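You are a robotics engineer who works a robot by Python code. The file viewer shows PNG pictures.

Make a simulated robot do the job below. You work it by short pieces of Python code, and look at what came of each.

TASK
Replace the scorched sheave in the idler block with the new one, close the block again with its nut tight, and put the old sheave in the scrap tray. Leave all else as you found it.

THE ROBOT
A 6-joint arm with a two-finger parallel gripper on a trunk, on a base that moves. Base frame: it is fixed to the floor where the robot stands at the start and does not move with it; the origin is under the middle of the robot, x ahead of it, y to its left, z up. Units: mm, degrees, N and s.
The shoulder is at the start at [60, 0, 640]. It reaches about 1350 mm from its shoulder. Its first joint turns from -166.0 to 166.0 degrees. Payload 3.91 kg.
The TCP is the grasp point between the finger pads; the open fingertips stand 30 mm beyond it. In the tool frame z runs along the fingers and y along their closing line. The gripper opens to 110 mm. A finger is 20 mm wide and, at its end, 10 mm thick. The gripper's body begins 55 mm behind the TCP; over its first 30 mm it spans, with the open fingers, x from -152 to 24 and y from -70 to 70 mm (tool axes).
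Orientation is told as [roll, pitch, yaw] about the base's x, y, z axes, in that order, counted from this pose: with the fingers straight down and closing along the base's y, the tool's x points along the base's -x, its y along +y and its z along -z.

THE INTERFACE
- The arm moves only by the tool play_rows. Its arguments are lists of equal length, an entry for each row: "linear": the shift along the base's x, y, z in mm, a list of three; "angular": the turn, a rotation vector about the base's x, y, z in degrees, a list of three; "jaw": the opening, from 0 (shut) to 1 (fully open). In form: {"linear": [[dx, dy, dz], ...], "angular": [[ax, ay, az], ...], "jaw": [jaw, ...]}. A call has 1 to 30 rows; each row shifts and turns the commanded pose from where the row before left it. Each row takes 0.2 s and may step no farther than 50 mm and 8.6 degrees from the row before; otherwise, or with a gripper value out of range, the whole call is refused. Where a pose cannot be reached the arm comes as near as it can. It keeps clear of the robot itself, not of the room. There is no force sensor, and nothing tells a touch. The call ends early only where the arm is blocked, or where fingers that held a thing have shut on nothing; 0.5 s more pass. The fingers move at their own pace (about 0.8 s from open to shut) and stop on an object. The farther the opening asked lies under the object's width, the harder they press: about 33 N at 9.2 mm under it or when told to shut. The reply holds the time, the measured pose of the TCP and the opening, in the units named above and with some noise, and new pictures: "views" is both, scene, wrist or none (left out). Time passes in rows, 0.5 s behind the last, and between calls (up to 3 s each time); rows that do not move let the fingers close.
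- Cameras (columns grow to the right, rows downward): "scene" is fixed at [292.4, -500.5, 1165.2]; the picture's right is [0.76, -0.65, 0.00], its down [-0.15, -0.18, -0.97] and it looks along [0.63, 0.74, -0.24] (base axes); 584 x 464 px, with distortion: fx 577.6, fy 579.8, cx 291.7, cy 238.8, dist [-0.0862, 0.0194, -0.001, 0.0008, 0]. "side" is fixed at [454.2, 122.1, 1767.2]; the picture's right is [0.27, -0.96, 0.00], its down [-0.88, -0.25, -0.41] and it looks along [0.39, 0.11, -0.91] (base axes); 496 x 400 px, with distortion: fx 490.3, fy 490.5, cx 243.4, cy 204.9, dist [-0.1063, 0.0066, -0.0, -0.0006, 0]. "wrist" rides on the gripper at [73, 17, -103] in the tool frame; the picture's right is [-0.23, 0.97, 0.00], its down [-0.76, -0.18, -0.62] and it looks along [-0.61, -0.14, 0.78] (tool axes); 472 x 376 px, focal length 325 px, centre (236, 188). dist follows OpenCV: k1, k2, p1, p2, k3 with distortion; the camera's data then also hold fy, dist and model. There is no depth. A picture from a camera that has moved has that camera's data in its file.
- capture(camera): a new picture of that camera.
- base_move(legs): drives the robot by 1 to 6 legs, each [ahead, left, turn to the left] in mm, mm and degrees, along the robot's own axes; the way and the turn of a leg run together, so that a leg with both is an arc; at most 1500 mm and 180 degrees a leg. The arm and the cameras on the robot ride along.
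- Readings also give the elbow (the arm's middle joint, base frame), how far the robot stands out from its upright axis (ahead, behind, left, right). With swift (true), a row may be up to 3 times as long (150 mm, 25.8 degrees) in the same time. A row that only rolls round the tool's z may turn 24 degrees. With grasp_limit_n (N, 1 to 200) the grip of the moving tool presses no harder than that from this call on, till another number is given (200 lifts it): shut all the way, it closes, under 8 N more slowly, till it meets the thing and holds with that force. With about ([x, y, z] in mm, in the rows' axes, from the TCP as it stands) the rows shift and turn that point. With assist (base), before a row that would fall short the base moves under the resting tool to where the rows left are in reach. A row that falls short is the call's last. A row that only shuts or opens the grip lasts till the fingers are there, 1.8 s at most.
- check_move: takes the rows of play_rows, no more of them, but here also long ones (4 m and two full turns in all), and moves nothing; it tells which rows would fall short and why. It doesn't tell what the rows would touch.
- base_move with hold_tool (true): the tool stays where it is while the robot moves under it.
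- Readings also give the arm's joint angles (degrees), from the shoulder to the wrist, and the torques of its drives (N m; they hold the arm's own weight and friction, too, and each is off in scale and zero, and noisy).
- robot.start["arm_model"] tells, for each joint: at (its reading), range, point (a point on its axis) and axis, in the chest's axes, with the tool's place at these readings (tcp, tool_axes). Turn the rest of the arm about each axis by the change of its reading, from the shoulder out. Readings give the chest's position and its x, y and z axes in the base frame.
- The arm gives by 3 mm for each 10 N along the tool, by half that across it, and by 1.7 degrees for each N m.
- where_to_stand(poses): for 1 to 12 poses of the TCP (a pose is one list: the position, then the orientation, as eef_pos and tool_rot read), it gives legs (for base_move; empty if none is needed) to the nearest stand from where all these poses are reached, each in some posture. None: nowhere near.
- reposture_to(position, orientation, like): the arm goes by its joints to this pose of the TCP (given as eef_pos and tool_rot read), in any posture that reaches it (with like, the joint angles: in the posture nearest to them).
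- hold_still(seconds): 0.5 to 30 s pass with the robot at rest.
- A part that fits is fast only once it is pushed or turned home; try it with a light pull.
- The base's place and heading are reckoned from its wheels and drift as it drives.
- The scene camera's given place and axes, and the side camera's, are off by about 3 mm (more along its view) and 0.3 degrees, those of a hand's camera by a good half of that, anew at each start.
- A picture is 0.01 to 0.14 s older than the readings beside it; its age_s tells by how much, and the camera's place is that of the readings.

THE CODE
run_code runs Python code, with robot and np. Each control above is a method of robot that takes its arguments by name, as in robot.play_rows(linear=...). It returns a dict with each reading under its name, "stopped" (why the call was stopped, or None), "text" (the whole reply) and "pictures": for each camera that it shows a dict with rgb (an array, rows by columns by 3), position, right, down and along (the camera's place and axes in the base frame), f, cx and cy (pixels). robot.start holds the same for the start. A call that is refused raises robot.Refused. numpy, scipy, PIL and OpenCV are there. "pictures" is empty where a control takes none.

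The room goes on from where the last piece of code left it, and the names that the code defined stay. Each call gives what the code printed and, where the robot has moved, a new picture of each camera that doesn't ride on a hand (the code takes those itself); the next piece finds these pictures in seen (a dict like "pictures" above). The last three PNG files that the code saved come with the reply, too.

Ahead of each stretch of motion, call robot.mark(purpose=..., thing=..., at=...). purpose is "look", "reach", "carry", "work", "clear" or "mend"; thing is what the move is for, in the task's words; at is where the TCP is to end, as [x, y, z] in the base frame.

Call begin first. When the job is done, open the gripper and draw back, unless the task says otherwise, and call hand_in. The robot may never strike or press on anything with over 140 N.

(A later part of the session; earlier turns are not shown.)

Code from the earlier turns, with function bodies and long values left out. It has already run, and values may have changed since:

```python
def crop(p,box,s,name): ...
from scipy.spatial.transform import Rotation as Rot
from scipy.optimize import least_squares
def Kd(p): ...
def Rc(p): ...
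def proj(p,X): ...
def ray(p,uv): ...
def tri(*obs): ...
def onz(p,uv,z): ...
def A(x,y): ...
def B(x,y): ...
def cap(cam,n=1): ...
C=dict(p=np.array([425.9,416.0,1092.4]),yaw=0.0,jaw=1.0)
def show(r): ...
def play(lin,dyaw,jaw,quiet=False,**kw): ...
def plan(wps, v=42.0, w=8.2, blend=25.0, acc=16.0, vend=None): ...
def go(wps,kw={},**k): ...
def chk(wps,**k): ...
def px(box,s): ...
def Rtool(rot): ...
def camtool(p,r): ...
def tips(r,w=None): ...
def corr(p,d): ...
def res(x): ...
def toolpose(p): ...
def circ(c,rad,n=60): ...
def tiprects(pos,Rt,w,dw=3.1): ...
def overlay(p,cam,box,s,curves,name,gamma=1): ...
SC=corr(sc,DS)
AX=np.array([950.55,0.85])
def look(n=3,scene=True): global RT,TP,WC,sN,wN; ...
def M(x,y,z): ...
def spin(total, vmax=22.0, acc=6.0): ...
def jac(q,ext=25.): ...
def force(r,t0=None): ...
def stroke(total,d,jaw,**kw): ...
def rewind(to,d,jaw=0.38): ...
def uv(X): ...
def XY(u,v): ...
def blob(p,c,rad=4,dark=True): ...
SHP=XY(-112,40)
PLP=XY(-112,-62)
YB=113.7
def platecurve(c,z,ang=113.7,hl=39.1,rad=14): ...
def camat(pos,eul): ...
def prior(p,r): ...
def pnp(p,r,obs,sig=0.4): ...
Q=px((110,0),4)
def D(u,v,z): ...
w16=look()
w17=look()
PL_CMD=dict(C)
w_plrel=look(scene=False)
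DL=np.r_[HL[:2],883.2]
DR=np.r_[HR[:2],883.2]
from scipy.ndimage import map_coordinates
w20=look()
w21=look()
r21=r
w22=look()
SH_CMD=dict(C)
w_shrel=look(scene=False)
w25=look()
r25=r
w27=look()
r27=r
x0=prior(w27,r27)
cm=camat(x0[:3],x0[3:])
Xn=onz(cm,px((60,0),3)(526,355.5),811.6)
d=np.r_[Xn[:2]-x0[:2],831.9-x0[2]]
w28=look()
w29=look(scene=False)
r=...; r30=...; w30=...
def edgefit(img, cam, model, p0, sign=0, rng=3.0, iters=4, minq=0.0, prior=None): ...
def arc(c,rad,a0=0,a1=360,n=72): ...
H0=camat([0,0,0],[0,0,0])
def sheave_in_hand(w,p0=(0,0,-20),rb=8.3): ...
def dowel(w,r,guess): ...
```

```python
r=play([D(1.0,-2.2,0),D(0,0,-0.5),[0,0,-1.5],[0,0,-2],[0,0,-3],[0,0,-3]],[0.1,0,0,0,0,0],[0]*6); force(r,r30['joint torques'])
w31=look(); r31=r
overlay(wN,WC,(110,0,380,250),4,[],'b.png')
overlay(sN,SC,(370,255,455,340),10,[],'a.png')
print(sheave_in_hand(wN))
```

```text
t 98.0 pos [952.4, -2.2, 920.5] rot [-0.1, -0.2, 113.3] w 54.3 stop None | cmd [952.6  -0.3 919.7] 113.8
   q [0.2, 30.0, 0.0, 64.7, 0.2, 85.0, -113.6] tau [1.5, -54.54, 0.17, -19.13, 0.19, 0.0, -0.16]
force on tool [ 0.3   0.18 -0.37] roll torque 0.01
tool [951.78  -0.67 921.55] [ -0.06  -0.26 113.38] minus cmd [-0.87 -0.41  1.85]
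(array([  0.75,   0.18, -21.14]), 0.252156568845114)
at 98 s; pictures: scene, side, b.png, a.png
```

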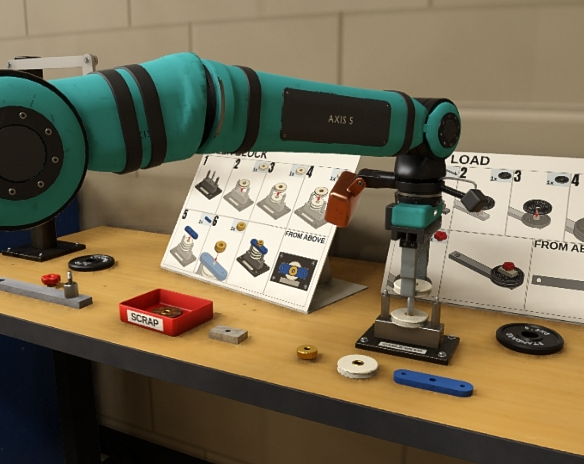

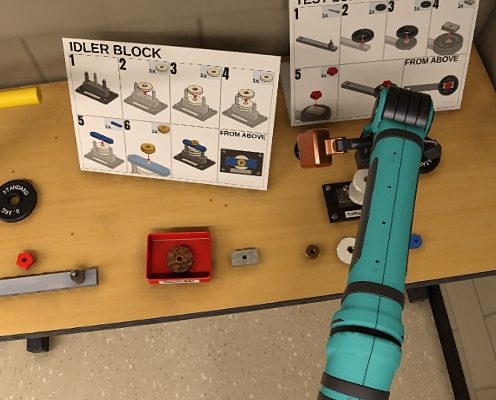

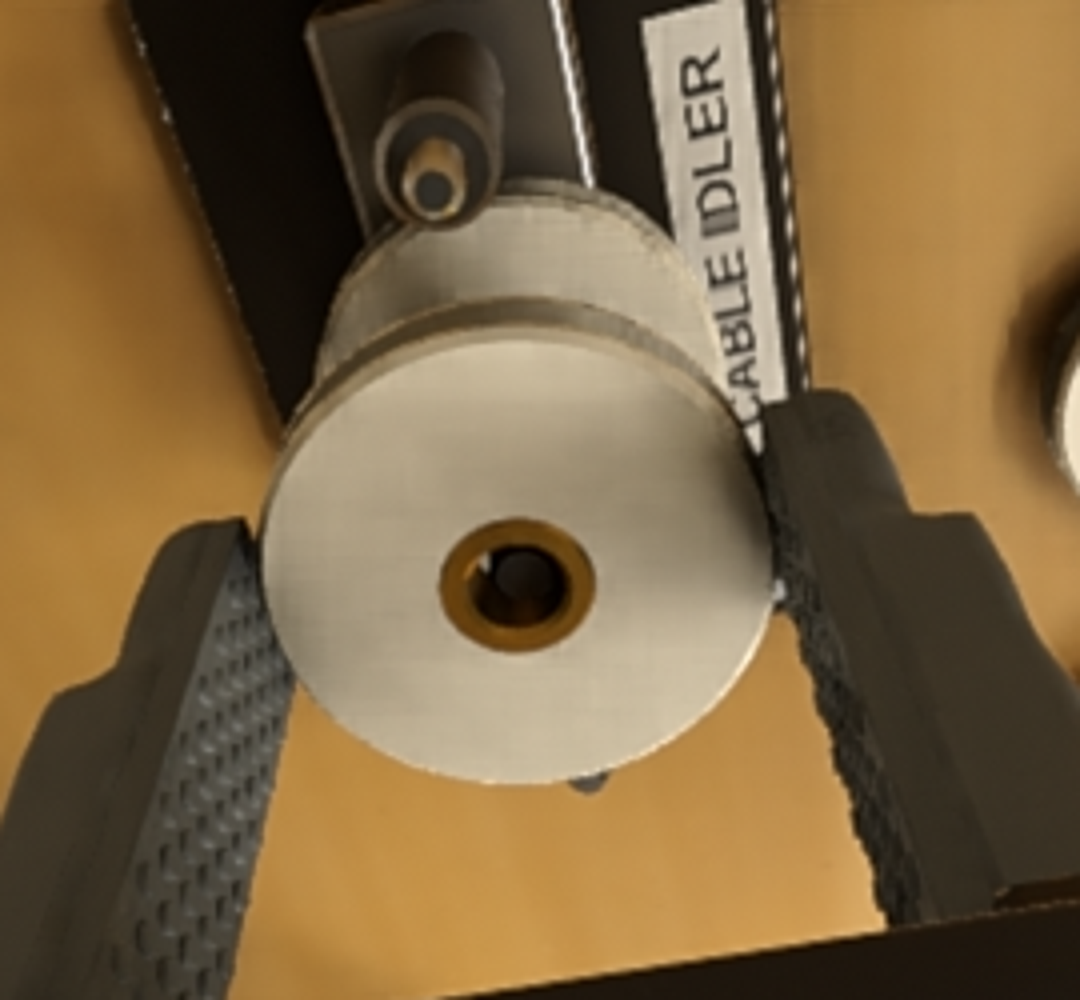

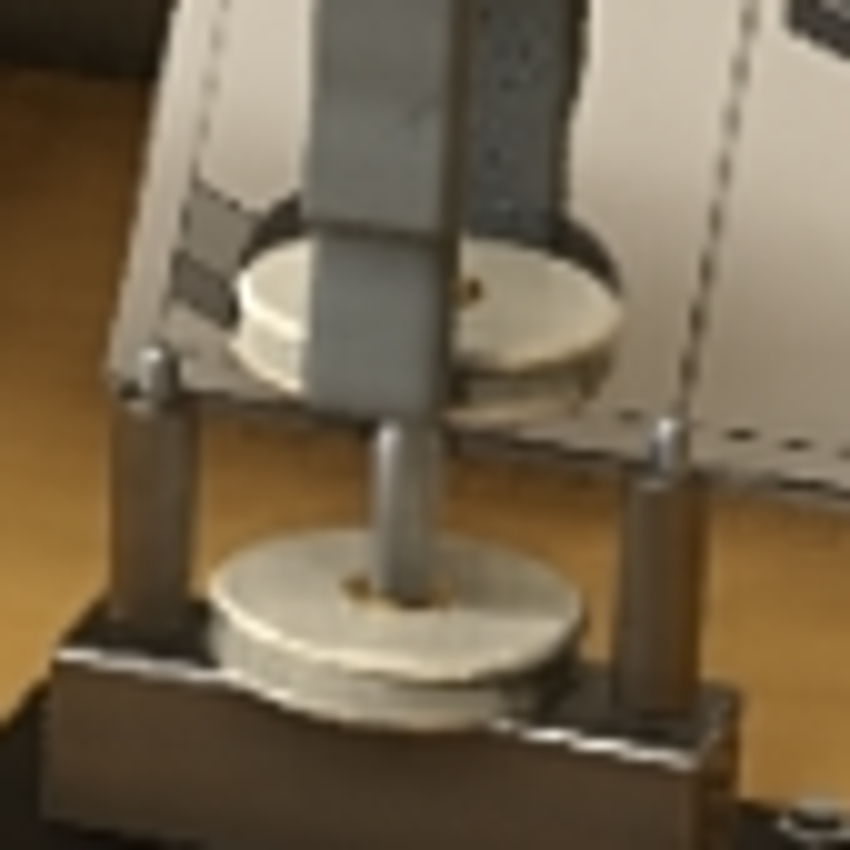

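```python
x31=pnp(w31,r31,[(DR,Q(432,191)),(DL,Q(587,781))])
T30=r30['joint torques']
r=go([(C['p']+D(-0.7,0.5,-6),None,0,5),(C['p']+D(-0.7,0.5,-18),None,0,4)],blend=[1],acc=4); F=force(r,T30)
if F[2]<5:
    r=go([(np.r_[C['p'][:2],883.6],None,0,5)],acc=3); F=force(r,T30)
w32=look(); r32=r
overlay(wN,WC,(110,0,380,250),4,[],'b.png')
overlay(sN,SC,(370,255,455,340),10,[],'a.png')
print(sheave_in_hand(wN))
```

```text
pnp [951.86  -1.44 919.73  -0.08  -0.21 113.36] uv [ 0.28 -2.62] res [-0.03  0.73  0.08 -1.36 -0.2  -0.   -1.85  0.01  0.3   0.19]
t 99.6 pos [950.5, -1.4, 902.6] rot [-0.1, -0.2, 113.3] w 54.3 stop None | cmd [951.8  -0.1 901.7] 113.8
   q [0.1, 30.0, 0.0, 66.7, 0.2, 83.1, -113.5] tau [0.51, -54.6, 0.65, -19.26, 0.31, -0.02, -0.11]
force on tool [ 0.19 -0.57 -0.53] roll torque -0.04
t 101.1 pos [950.3, -2.1, 885.8] rot [-0.1, -0.3, 113.3] w 54.3 stop None | cmd [951.8  -0.1 883.6] 113.8
   q [0.2, 30.1, 0.0, 68.2, 0.3, 81.5, -113.7] tau [3.48, -52.69, 0.32, -19.13, -0.39, -0.38, -0.21]
force on tool [-1.48  2.61  0.83] roll torque 0.06
tool [951.99  -0.59 885.05] [  0.    -0.27 113.37] minus cmd [ 0.19 -0.5   1.45]
(array([  0.36,   0.25, -20.58]), 0.46261163273848277)
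at 101 s; pictures: scene, side, b.png, a.png
```

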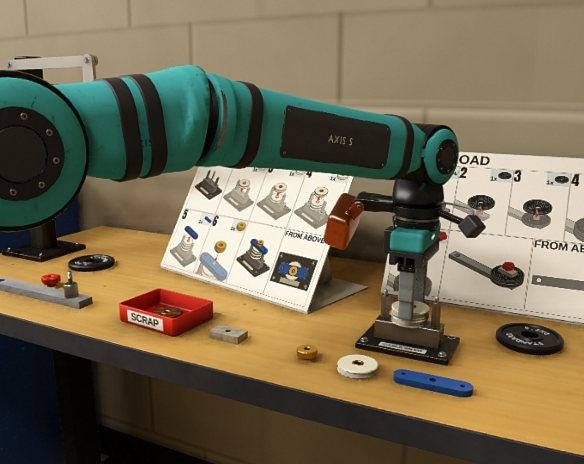

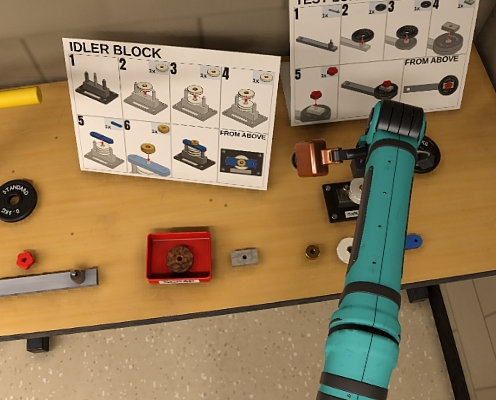

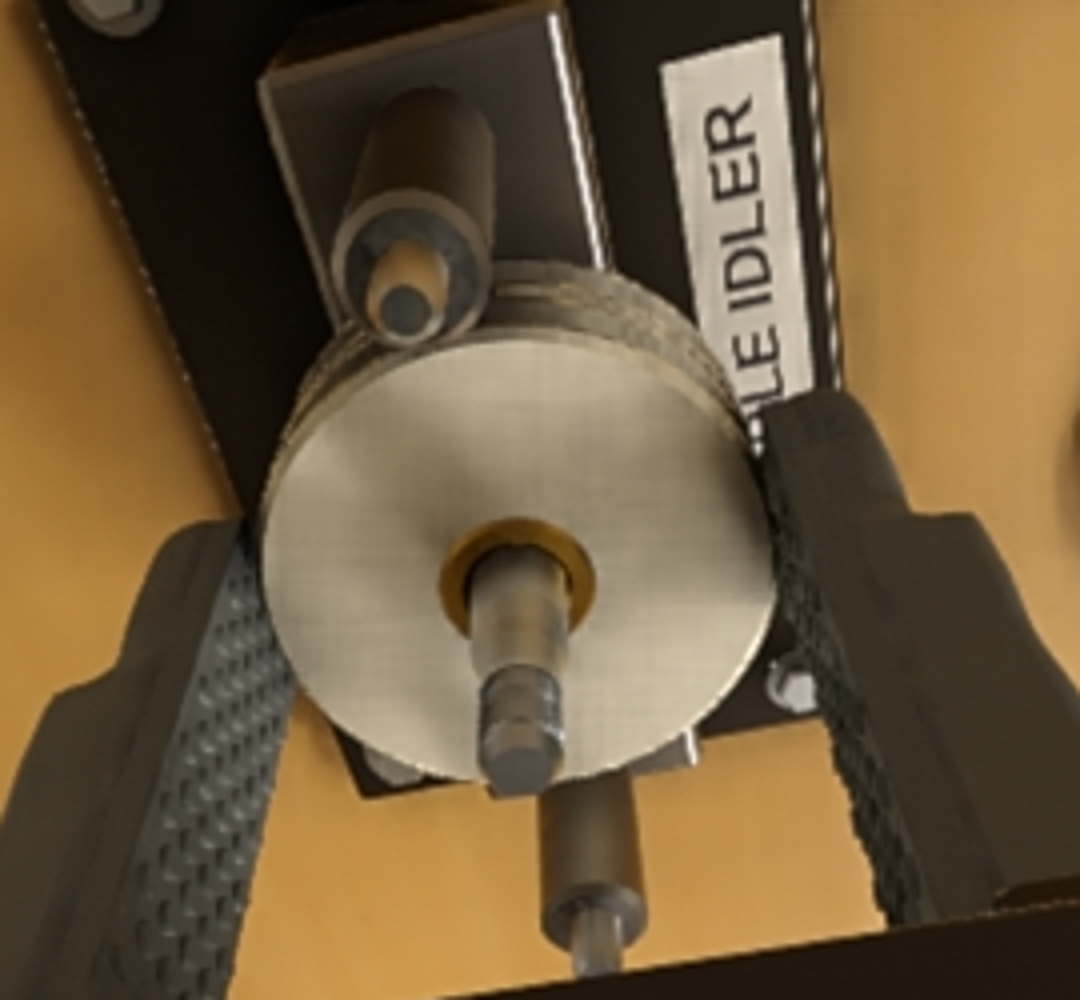

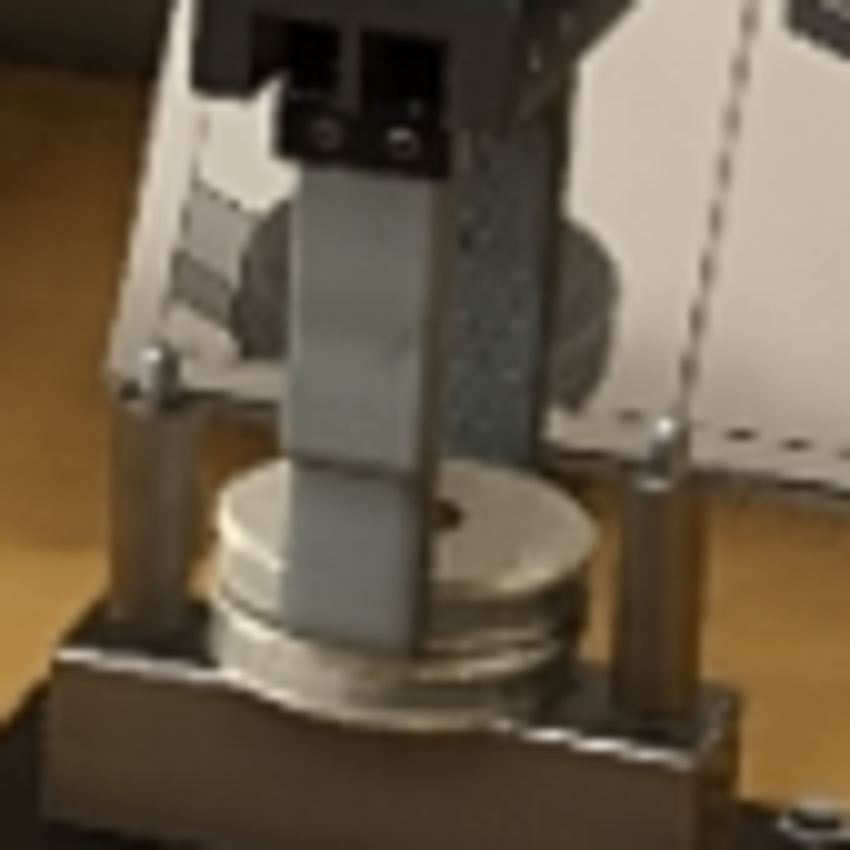

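```python
r=play([[-0.2,0.3,-1.2],[0,0,-1.2]],[0,0],[0,0]); F=force(r,T30)
robot.mark(purpose='clear',thing='new sheave',at=[950.6,0.9,930])
r=play([[0,0,0]],[0],[0.65]); look(scene=False); w33=wN
robot.mark(purpose='reach',thing='upper good sheave',at=[*SHP.round(1),831.5])
tg=SH_CMD['p']+D(-0.3,-0.6,0)
r=go([(np.r_[C['p'][:2],940],YB,0.65),(np.r_[tg[:2],936],YB,0.65),(tg+[0,0,18],YB,0.65),(tg,YB,0.65,8)],blend=[14,40,3])
w34=look(); r34=r; s34=sN
print(sheave_in_hand(wN))
overlay(wN,WC,(110,0,380,250),3,[],'b.png')
overlay(sN,SC,(370,255,455,340),10,[circ([*AX,z],28)[25:50] for z in (839,851,863)],'a.png')
```

```text
t 101.6 pos [950.0, -2.1, 885.4] rot [-0.2, -0.2, 113.5] w 54.3 stop None | cmd [951.6   0.2 881.2] 113.8
   q [0.2, 30.0, 0.0, 68.4, 0.2, 81.2, -113.6] tau [2.51, -50.3, 0.27, -16.86, -0.17, 0.33, -0.16]
force on tool [1.46 1.58 3.9 ] roll torque 0.01
t 102.3 pos [948.9, -1.8, 882.4] rot [-0.2, -0.2, 113.5] w 71.3 stop None | cmd [951.6   0.2 881.2] 113.8
   q [0.2, 30.0, 0.0, 68.8, 0.2, 80.9, -113.6] tau [1.84, -53.84, 0.24, -19.12, 0.26, 0.15, -0.12]
tool [952.34  -0.77 882.46] [ -0.2   -0.08 113.39] minus cmd [ 0.73 -0.99  1.26]
t 104.9 pos [831.8, -7.5, 832.1] rot [-0.1, -0.2, 113.5] w 71.3 stop None | cmd [832.4  -6.7 831.1] 113.7
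   q [0.6, 19.0, 0.0, 91.0, 0.2, 69.7, -114.1] tau [1.06, -43.22, -0.01, -18.73, 0.17, 0.05, -0.08]
tool [833.18  -6.62 831.12] [ -0.14  -0.06 113.28] minus cmd [0.8  0.09 0.02]
(array([ -0.03,   1.09, -20.67]), 0.3141151830176939)
at 105 s; pictures: scene, side, b.png, a.png
```

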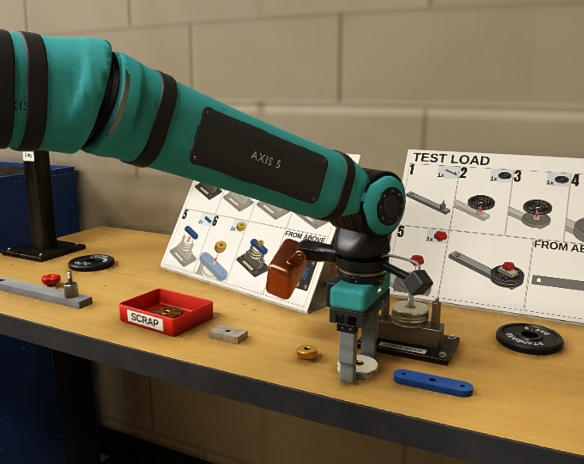

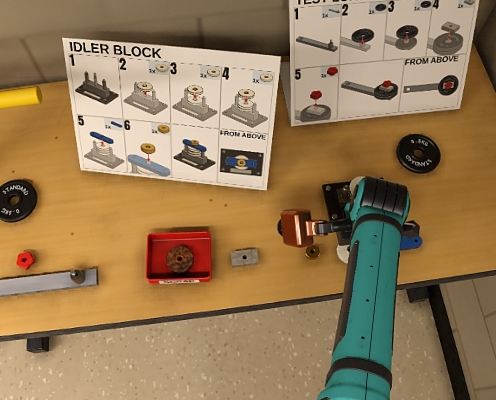

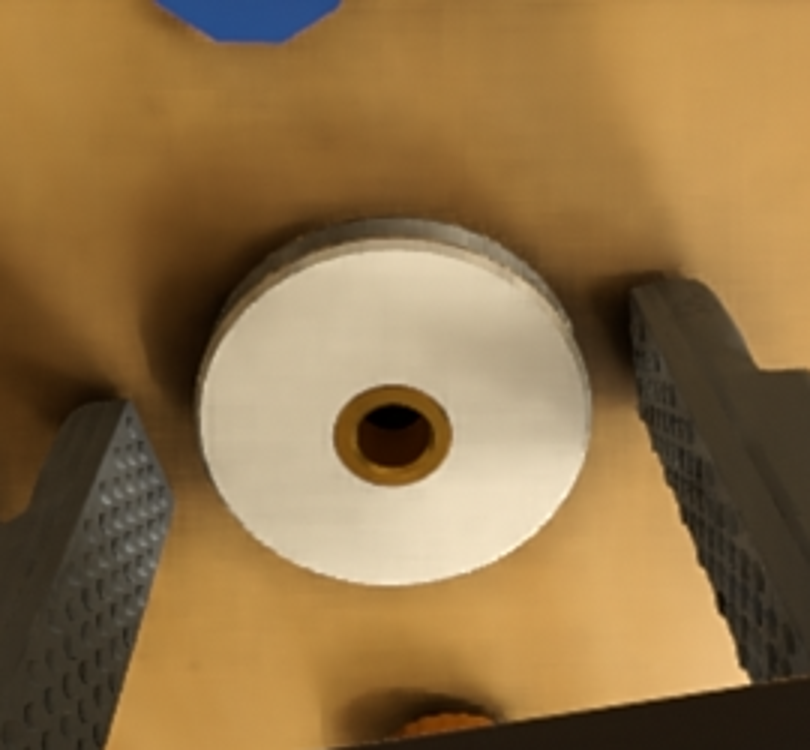

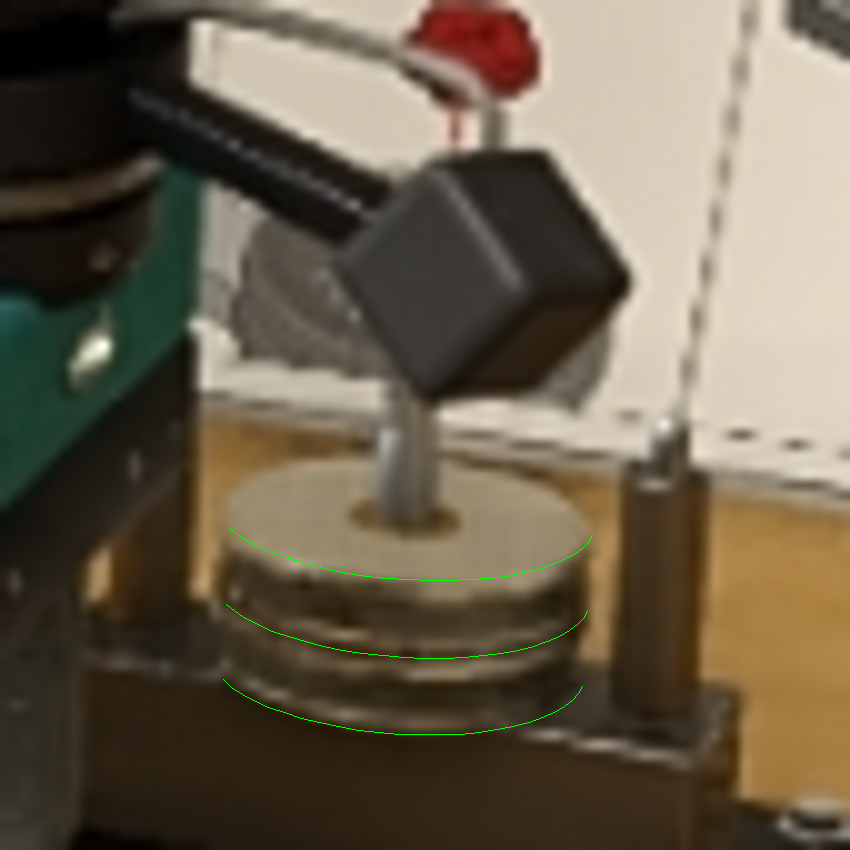

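```python
r=play([D(-0.8,0,-0.5),[0,0,0]],[0,0],[0.58,0.0])
if 53<r['grip_width']<56:
    robot.mark(purpose='carry',thing='upper good sheave, back onto the axle',at=[950.6,0.9,895.5])
    OFF=np.array([-0.5,-1.2,0.3])
    r=go([(np.r_[C['p'][:2],938],YB,0),(M(*AX,946),YB,0),(M(*AX,930.5),YB,0,10)],blend=[45,12]); force(r)
    w35=look(); r35=r; s35=sN
    print(sheave_in_hand(wN))
    overlay(wN,WC,(110,0,380,250),4,[],'b.png')
    overlay(sN,SC,(370,255,455,340),10,[],'a.png')
```

```text
t 106.3 pos [831.1, -7.8, 831.7] rot [0.1, -0.2, 113.4] w 54.5 stop None | cmd [831.7  -7.  830.6] 113.7
   q [0.7, 19.0, 0.0, 91.1, 0.3, 69.7, -114.2] tau [2.16, -42.76, 0.39, -18.02, 0.12, 0.27, -0.15]
t 108.8 pos [950.9, 1.0, 930.5] rot [0.1, -0.2, 113.4] w 54.5 stop None | cmd [951.    2.1 930.2] 113.7
   q [0.0, 30.0, 0.0, 63.7, 0.2, 86.1, -113.4] tau [1.63, -53.52, 0.94, -20.06, 0.29, 0.13, -0.14]
force on tool [ 0.03 -0.74 -1.05] roll torque -0.02
tool [951.13   2.73 931.69] [  0.04  -0.24 113.38] minus cmd [0.08 0.68 1.49]
(array([  0.21,   0.16, -20.11]), 0.32525284686203115)
at 109 s; pictures: scene, side, b.png, a.png
```

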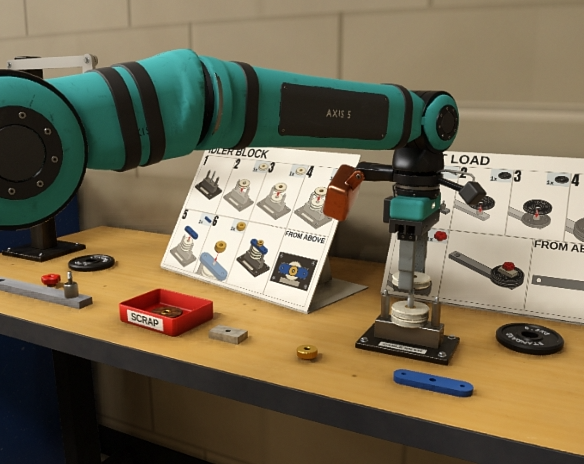

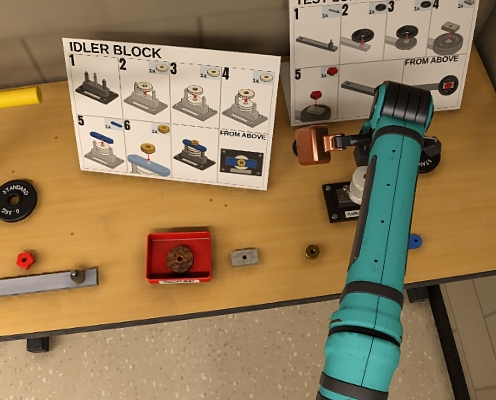

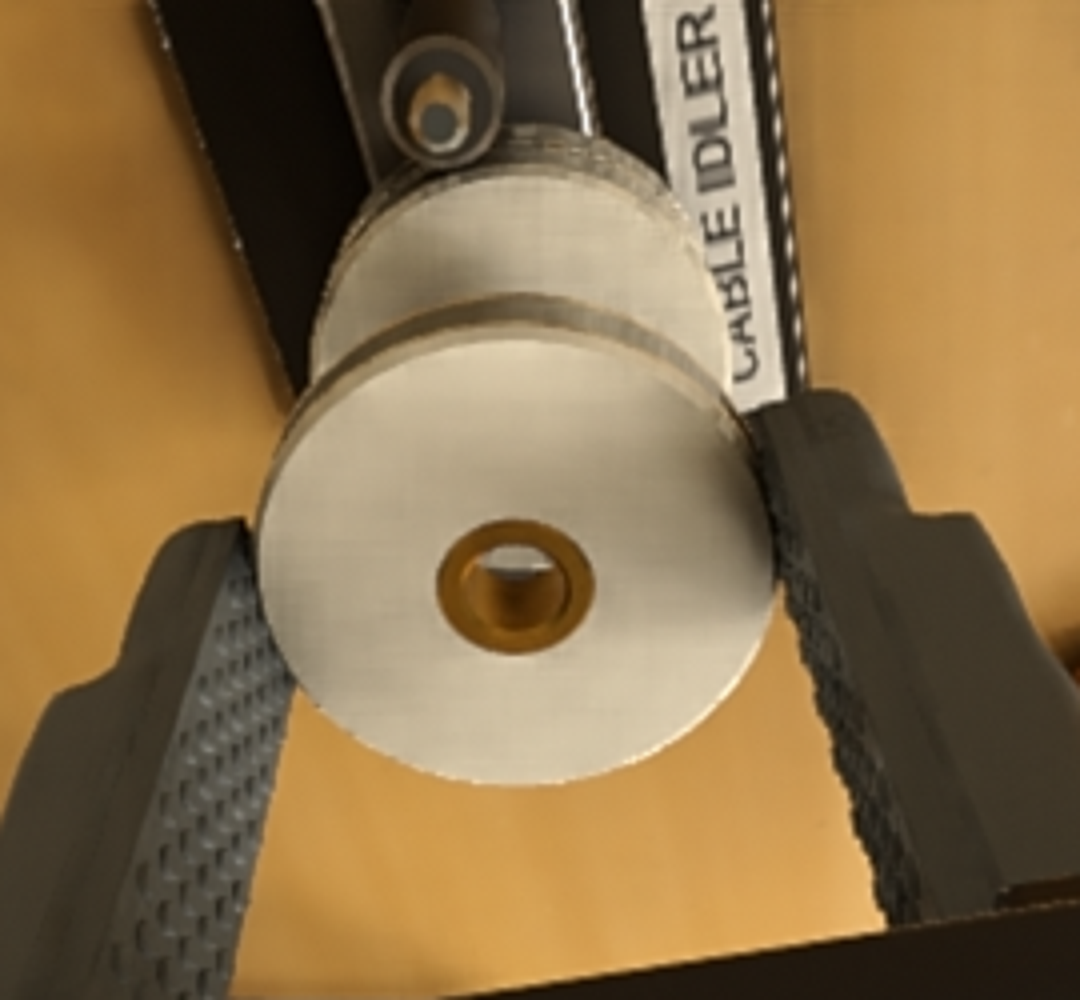

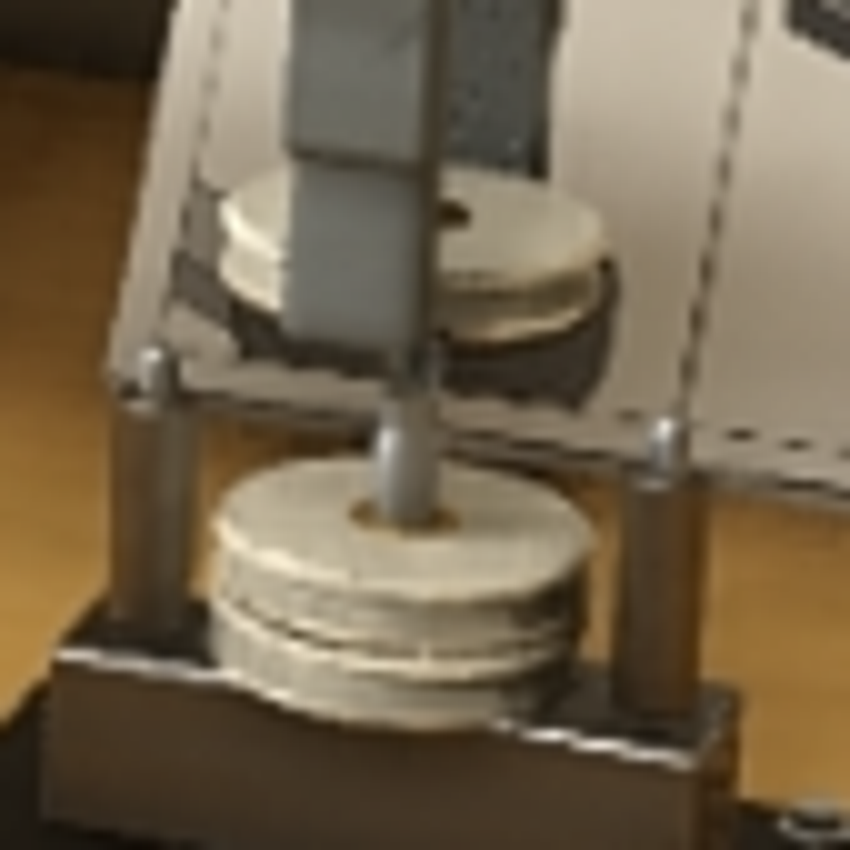

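```python
x35=pnp(w35,r35,[(DR,Q(438,123))])
def held(x,h): return x[:3]+Rot.from_euler('xyz',x[3:],degrees=True).apply(h)
e=uv(held(x35,[0.21,0.16,-32]))-np.array([-0.2,-0.4]); print(e)
d=D(-0.8*e[0],-0.8*e[1],0)
r=go([(C['p']+d+[0,0,-2],None,0,2),(C['p']+d+[0,0,-10],None,0,3)],blend=[0.5],acc=3); F=force(r,T30)
w36=look(); r36=r
overlay(wN,WC,(110,0,380,250),4,[],'b.png')
```

```text
pnp [951.5    2.26 931.13   0.07  -0.22 113.39] uv [1.44 0.91] res [-0.06  0.03  0.41  0.33  0.05 -0.03 -0.    0.03]
[1.44 1.64]
t 110.1 pos [949.3, -0.7, 921.4] rot [0.1, -0.2, 113.4] w 54.5 stop None | cmd [950.5   0.4 920.2] 113.7
   q [0.1, 29.8, 0.0, 65.0, 0.2, 85.0, -113.5] tau [1.4, -54.32, 0.57, -19.72, 0.16, 0.01, -0.06]
force on tool [ 0.15  0.22 -0.82] roll torque -0.09
tool [949.4    0.32 921.31] [  0.01  -0.17 113.41] minus cmd [-1.12 -0.06  1.11]
at 110 s; pictures: scene, side, b.png
```

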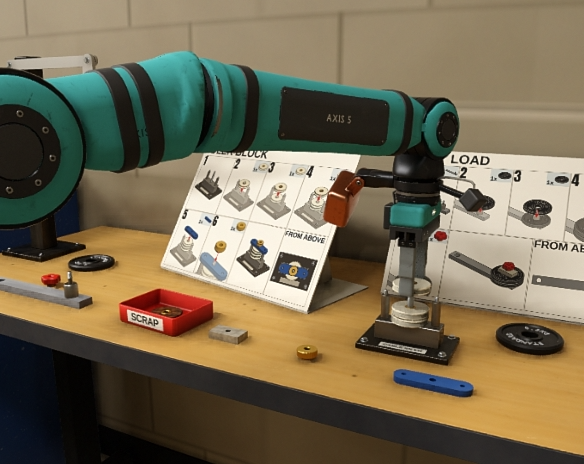

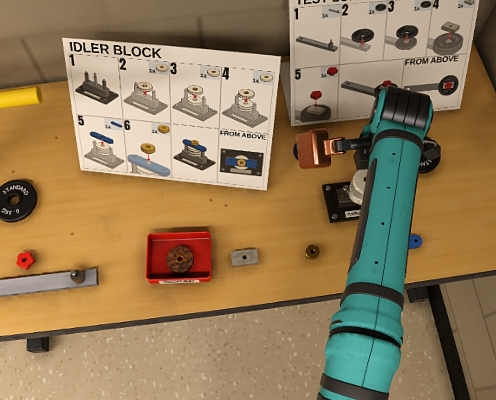

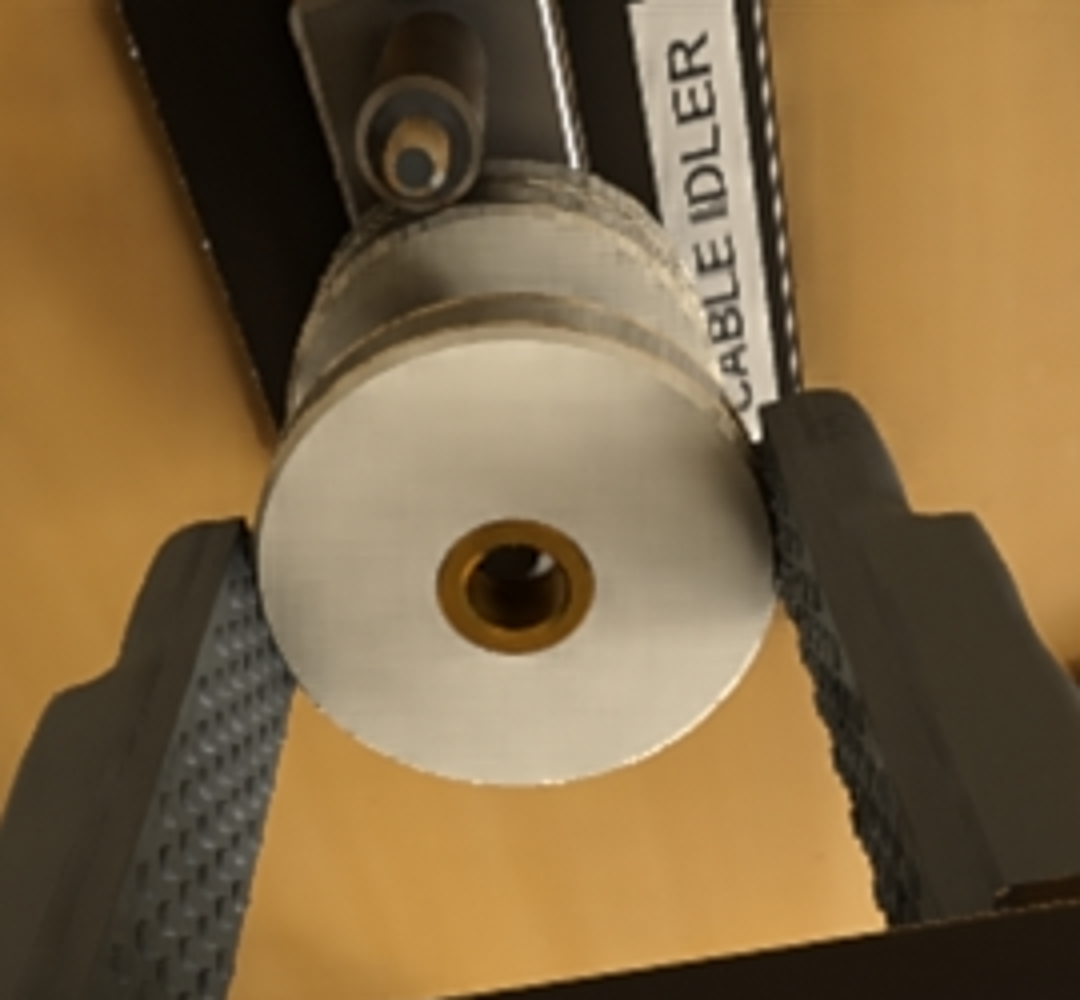

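```python
x36=pnp(w36,r36,[(DR,Q(413,167))]); e=uv(held(x36,[0.21,0.16,-32]))-np.array([-0.2,-0.4]); print(e)
d=D(-0.7*e[0],-0.7*e[1],0)
r=go([(C['p']+d+[0,0,-6],None,0,5),(C['p']+d+[0,0,-18],None,0,4)],blend=[1],acc=4); F=force(r,T30)
if F[2]<5:
    r=go([(np.r_[C['p'][:2],892.6],None,0,3)],acc=3); F=force(r,T30)
w37=look(); r37=r
overlay(wN,WC,(110,0,380,250),4,[],'b.png')
overlay(sN,SC,(370,255,455,340),10,[circ([*AX,z],28)[25:50] for z in (839,851,863,875)],'a.png')
```

```text
pnp [949.69   0.14 921.39   0.05  -0.18 113.41] uv [-1.07 -0.3 ] res [-0.04  0.03  0.28  0.28  0.05 -0.02 -0.    0.02]
[-1.06  0.41]
t 111.6 pos [950.2, -0.1, 903.7] rot [0.1, -0.4, 113.4] w 54.5 stop None | cmd [951.3   0.4 902.2] 113.7
   q [0.2, 30.1, 0.0, 66.5, 0.3, 83.4, -113.6] tau [3.97, -52.28, -0.21, -19.23, -0.27, -0.55, -0.16]
force on tool [-2.23  2.49  0.99] roll torque 0.01
t 112.8 pos [951.1, -1.3, 896.1] rot [-0.1, -0.3, 113.4] w 54.5 stop None | cmd [951.3   0.4 892.6] 113.7
   q [0.1, 30.1, 0.0, 67.3, 0.3, 82.4, -113.6] tau [3.31, -49.24, 0.4, -17.17, -0.13, -0.58, -0.19]
force on tool [-2.33  1.81  4.62] roll torque 0.04
tool [952.29  -0.34 896.07] [ -0.07  -0.27 113.39] minus cmd [ 0.97 -0.76  3.47]
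at 113 s; pictures: scene, side, b.png, a.png
```

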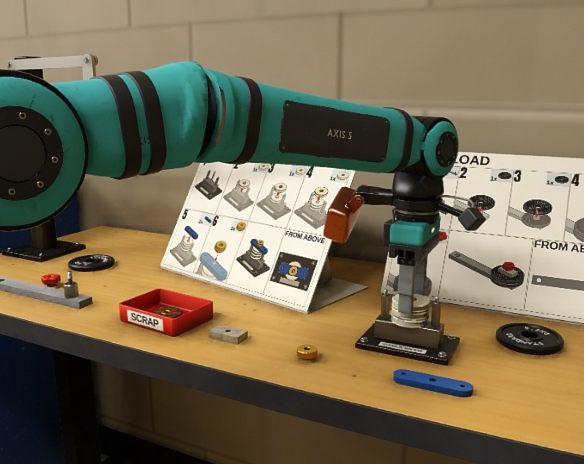

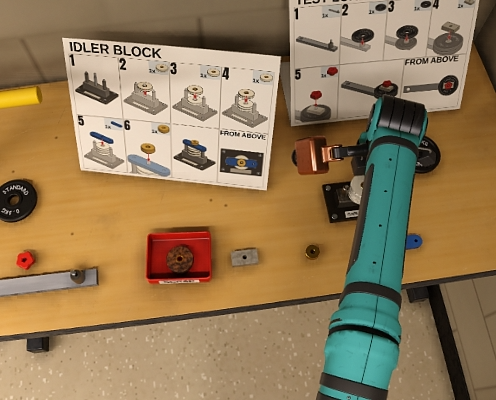

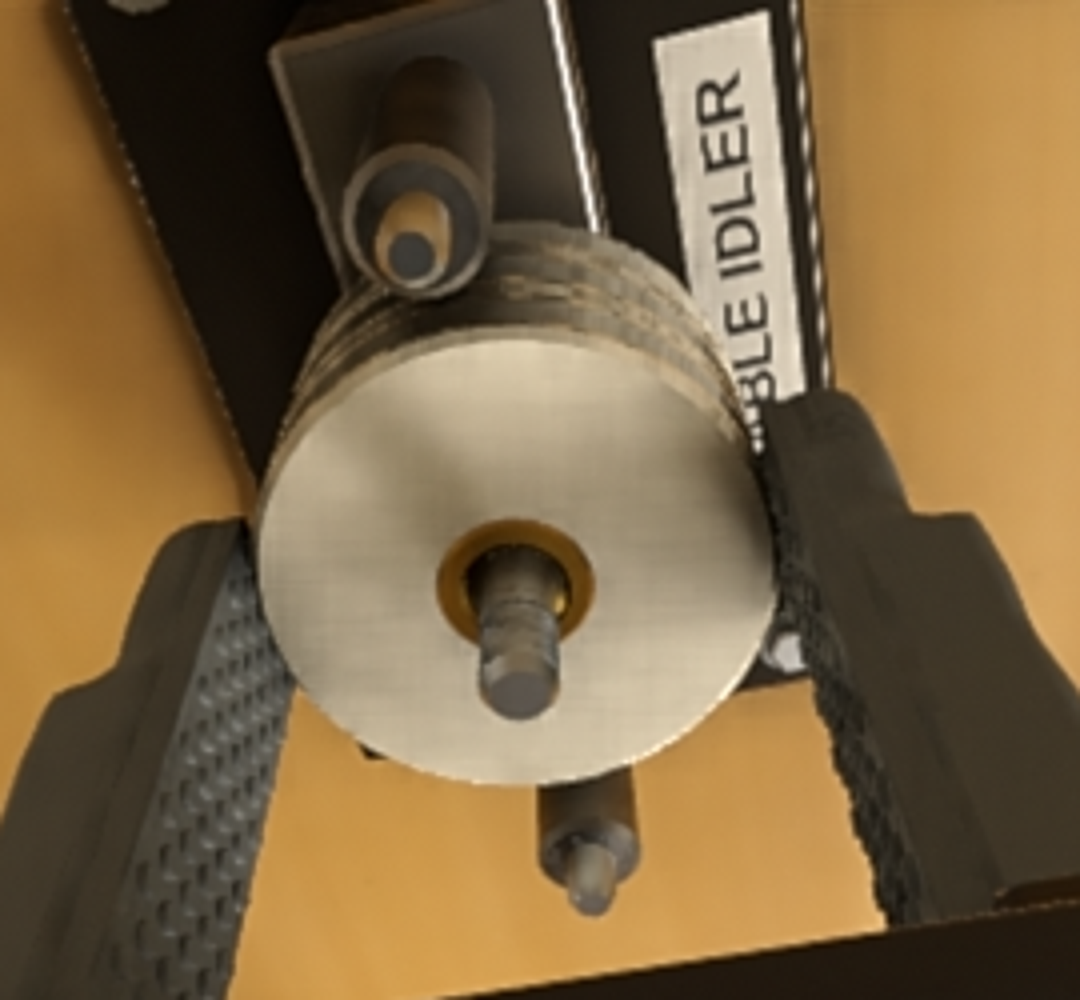

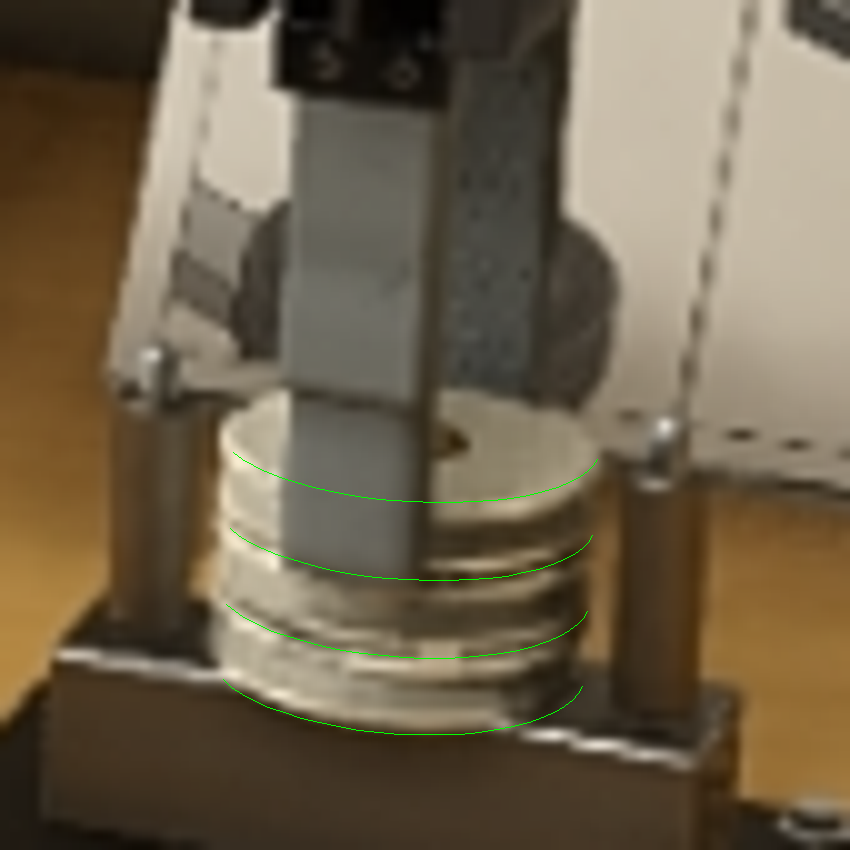

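```python
robot.mark(purpose='clear',thing='upper good sheave',at=[950.6,0.9,935])
r=play([[0,0,0]],[0],[0.63]); w38=look(scene=False); r38=r
robot.mark(purpose='reach',thing='top plate',at=[*PLP.round(1),831.5])
tg=PL_CMD['p']+[0,0,-0.2]
r=go([(np.r_[C['p'][:2],940],YB,0.63),(np.r_[tg[:2],934],YB,0.46),(tg+[0,0,18],YB,0.42),(tg,YB,0.42,8)],blend=[14,40,3])
w39=look(); r39=r; s39=sN
def plate_model(p,hl=39.1):
    a=np.radians(p[3]); e=np.array([np.cos(a),np.sin(a),np.radians(p[4])])
    A=[arc(p[:3]-hl*e,3.2,n=40),arc(p[:3],4.3,n=40),arc(p[:3]+hl*e,3.2,n=40)]
    return np.concatenate([a[0] for a in A]),np.concatenate([a[1] for a in A])
def plate_in_hand(w,p0=(0,0,-21.3,0,0)):
    im=np.asarray(w['rgb']); return edgefit(im[...,2]-im[...,0],H0,plate_model,p0,sign=1,rng=5,iters=6,prior=lambda x:[x[4]/0.05])
for n,w in [('w16',w16),('w17',w17),('rel',w_plrel),('now',w39)]: print(n,plate_in_hand(w))
overlay(wN,WC,(110,0,380,250),3,[],'b.png')
```

```text
t 113.6 pos [950.1, -2.1, 893.0] rot [0.0, -0.3, 113.4] w 69.5 stop None | cmd [951.3   0.4 892.6] 113.7
   q [0.2, 30.1, 0.0, 67.5, 0.3, 82.2, -113.6] tau [0.7, -53.26, 0.2, -19.72, 0.08, 0.11, -0.11]
tool [952.48  -1.56 892.5 ] [ -0.16  -0.28 113.35] minus cmd [ 1.16 -1.98 -0.1 ]
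t 116.4 pos [872.0, -101.7, 830.1] rot [0.2, 0.0, 113.6] w 47.2 stop None | cmd [873.9 -99.6 830.8] 113.7
   q [7.1, 23.5, 0.0, 84.5, -0.1, 71.9, -120.6] tau [0.78, -46.74, 0.43, -18.94, 0.29, -0.05, -0.18]
tool [873.62 -99.17 830.68] [  0.15   0.06 113.49] minus cmd [-0.29  0.47 -0.12]
w16 (array([ -0.78,   0.15, -20.41,   0.05,  -0.  ]), 0.4639082786755101)
w17 (array([ -0.58,   0.13, -20.66,   0.1 ,   0.  ]), 0.532301507964746)
rel (array([ -0.72,   0.29, -22.04,   0.07,   0.  ]), 0.5115105017518095)
now (array([ -2.33,  -0.95, -21.1 ,   0.14,   0.  ]), 0.5420199604186083)
at 116 s; pictures: scene, side, b.png
```

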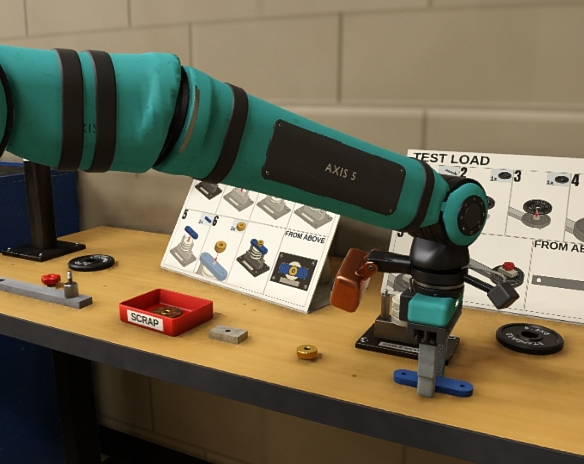

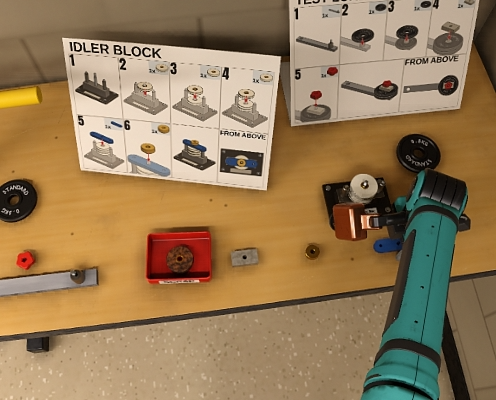

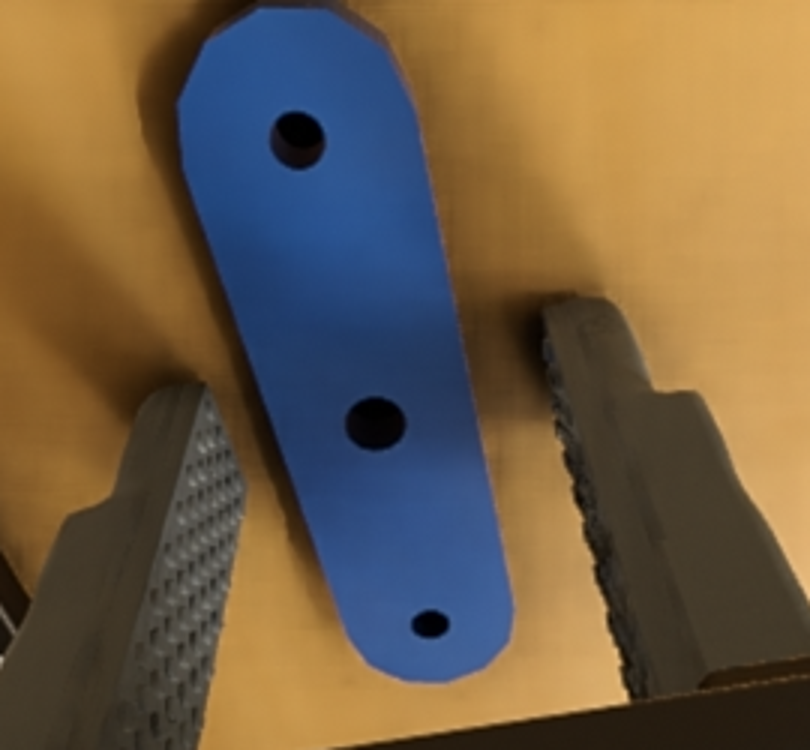

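```python
r=play([D(1.0,-1.5,0),[0,0,0]],[0,0],[0.36,0.0])
if 25<r['grip_width']<29:
    robot.mark(purpose='carry',thing='top plate, back onto the stud and dowels',at=[950.6,0.9,906.5])
    OFF=np.array([-0.3,-1.5,0.5])
    r=go([(np.r_[C['p'][:2],936],YB,0),(M(*XY(0,0.5),944),YB+0.1,0),(M(*XY(0,0.5),928),YB+0.1,0,10)],blend=[45,12]); force(r)
    w40=look(5); r40=r; s40=sN
    print(plate_in_hand(wN))
    overlay(wN,WC,(60,0,400,250),3,[],'b.png')
    overlay(sN,SC,(370,255,455,340),10,[],'a.png')
```

```text
t 117.1 pos [873.6, -102.5, 830.3] rot [0.3, 0.0, 113.6] w 27.0 stop None | cmd [ 875.4 -100.6  830.8] 113.7
   q [7.2, 23.7, 0.0, 84.1, -0.1, 72.1, -120.6] tau [0.76, -48.15, 0.24, -19.91, 0.05, 0.09, -0.13]
t 119.7 pos [949.0, 2.2, 927.0] rot [0.3, 0.0, 113.6] w 27.0 stop None | cmd [950.6   2.8 927.5] 113.8
   q [-0.2, 29.9, 0.0, 64.2, -0.1, 85.9, -113.3] tau [1.98, -54.27, 0.43, -19.51, 0.15, -0.01, -0.22]
force on tool [-0.26 -0.22 -0.89] roll torque 0.06
tool [951.15   3.33 927.3 ] [  0.32  -0.07 113.5 ] minus cmd [ 0.5   0.52 -0.2 ]
(array([ -2.3 ,   0.16, -20.48,   0.07,  -0.  ]), 0.48328111360800524)
at 120 s; pictures: scene, side, b.png, a.png
```

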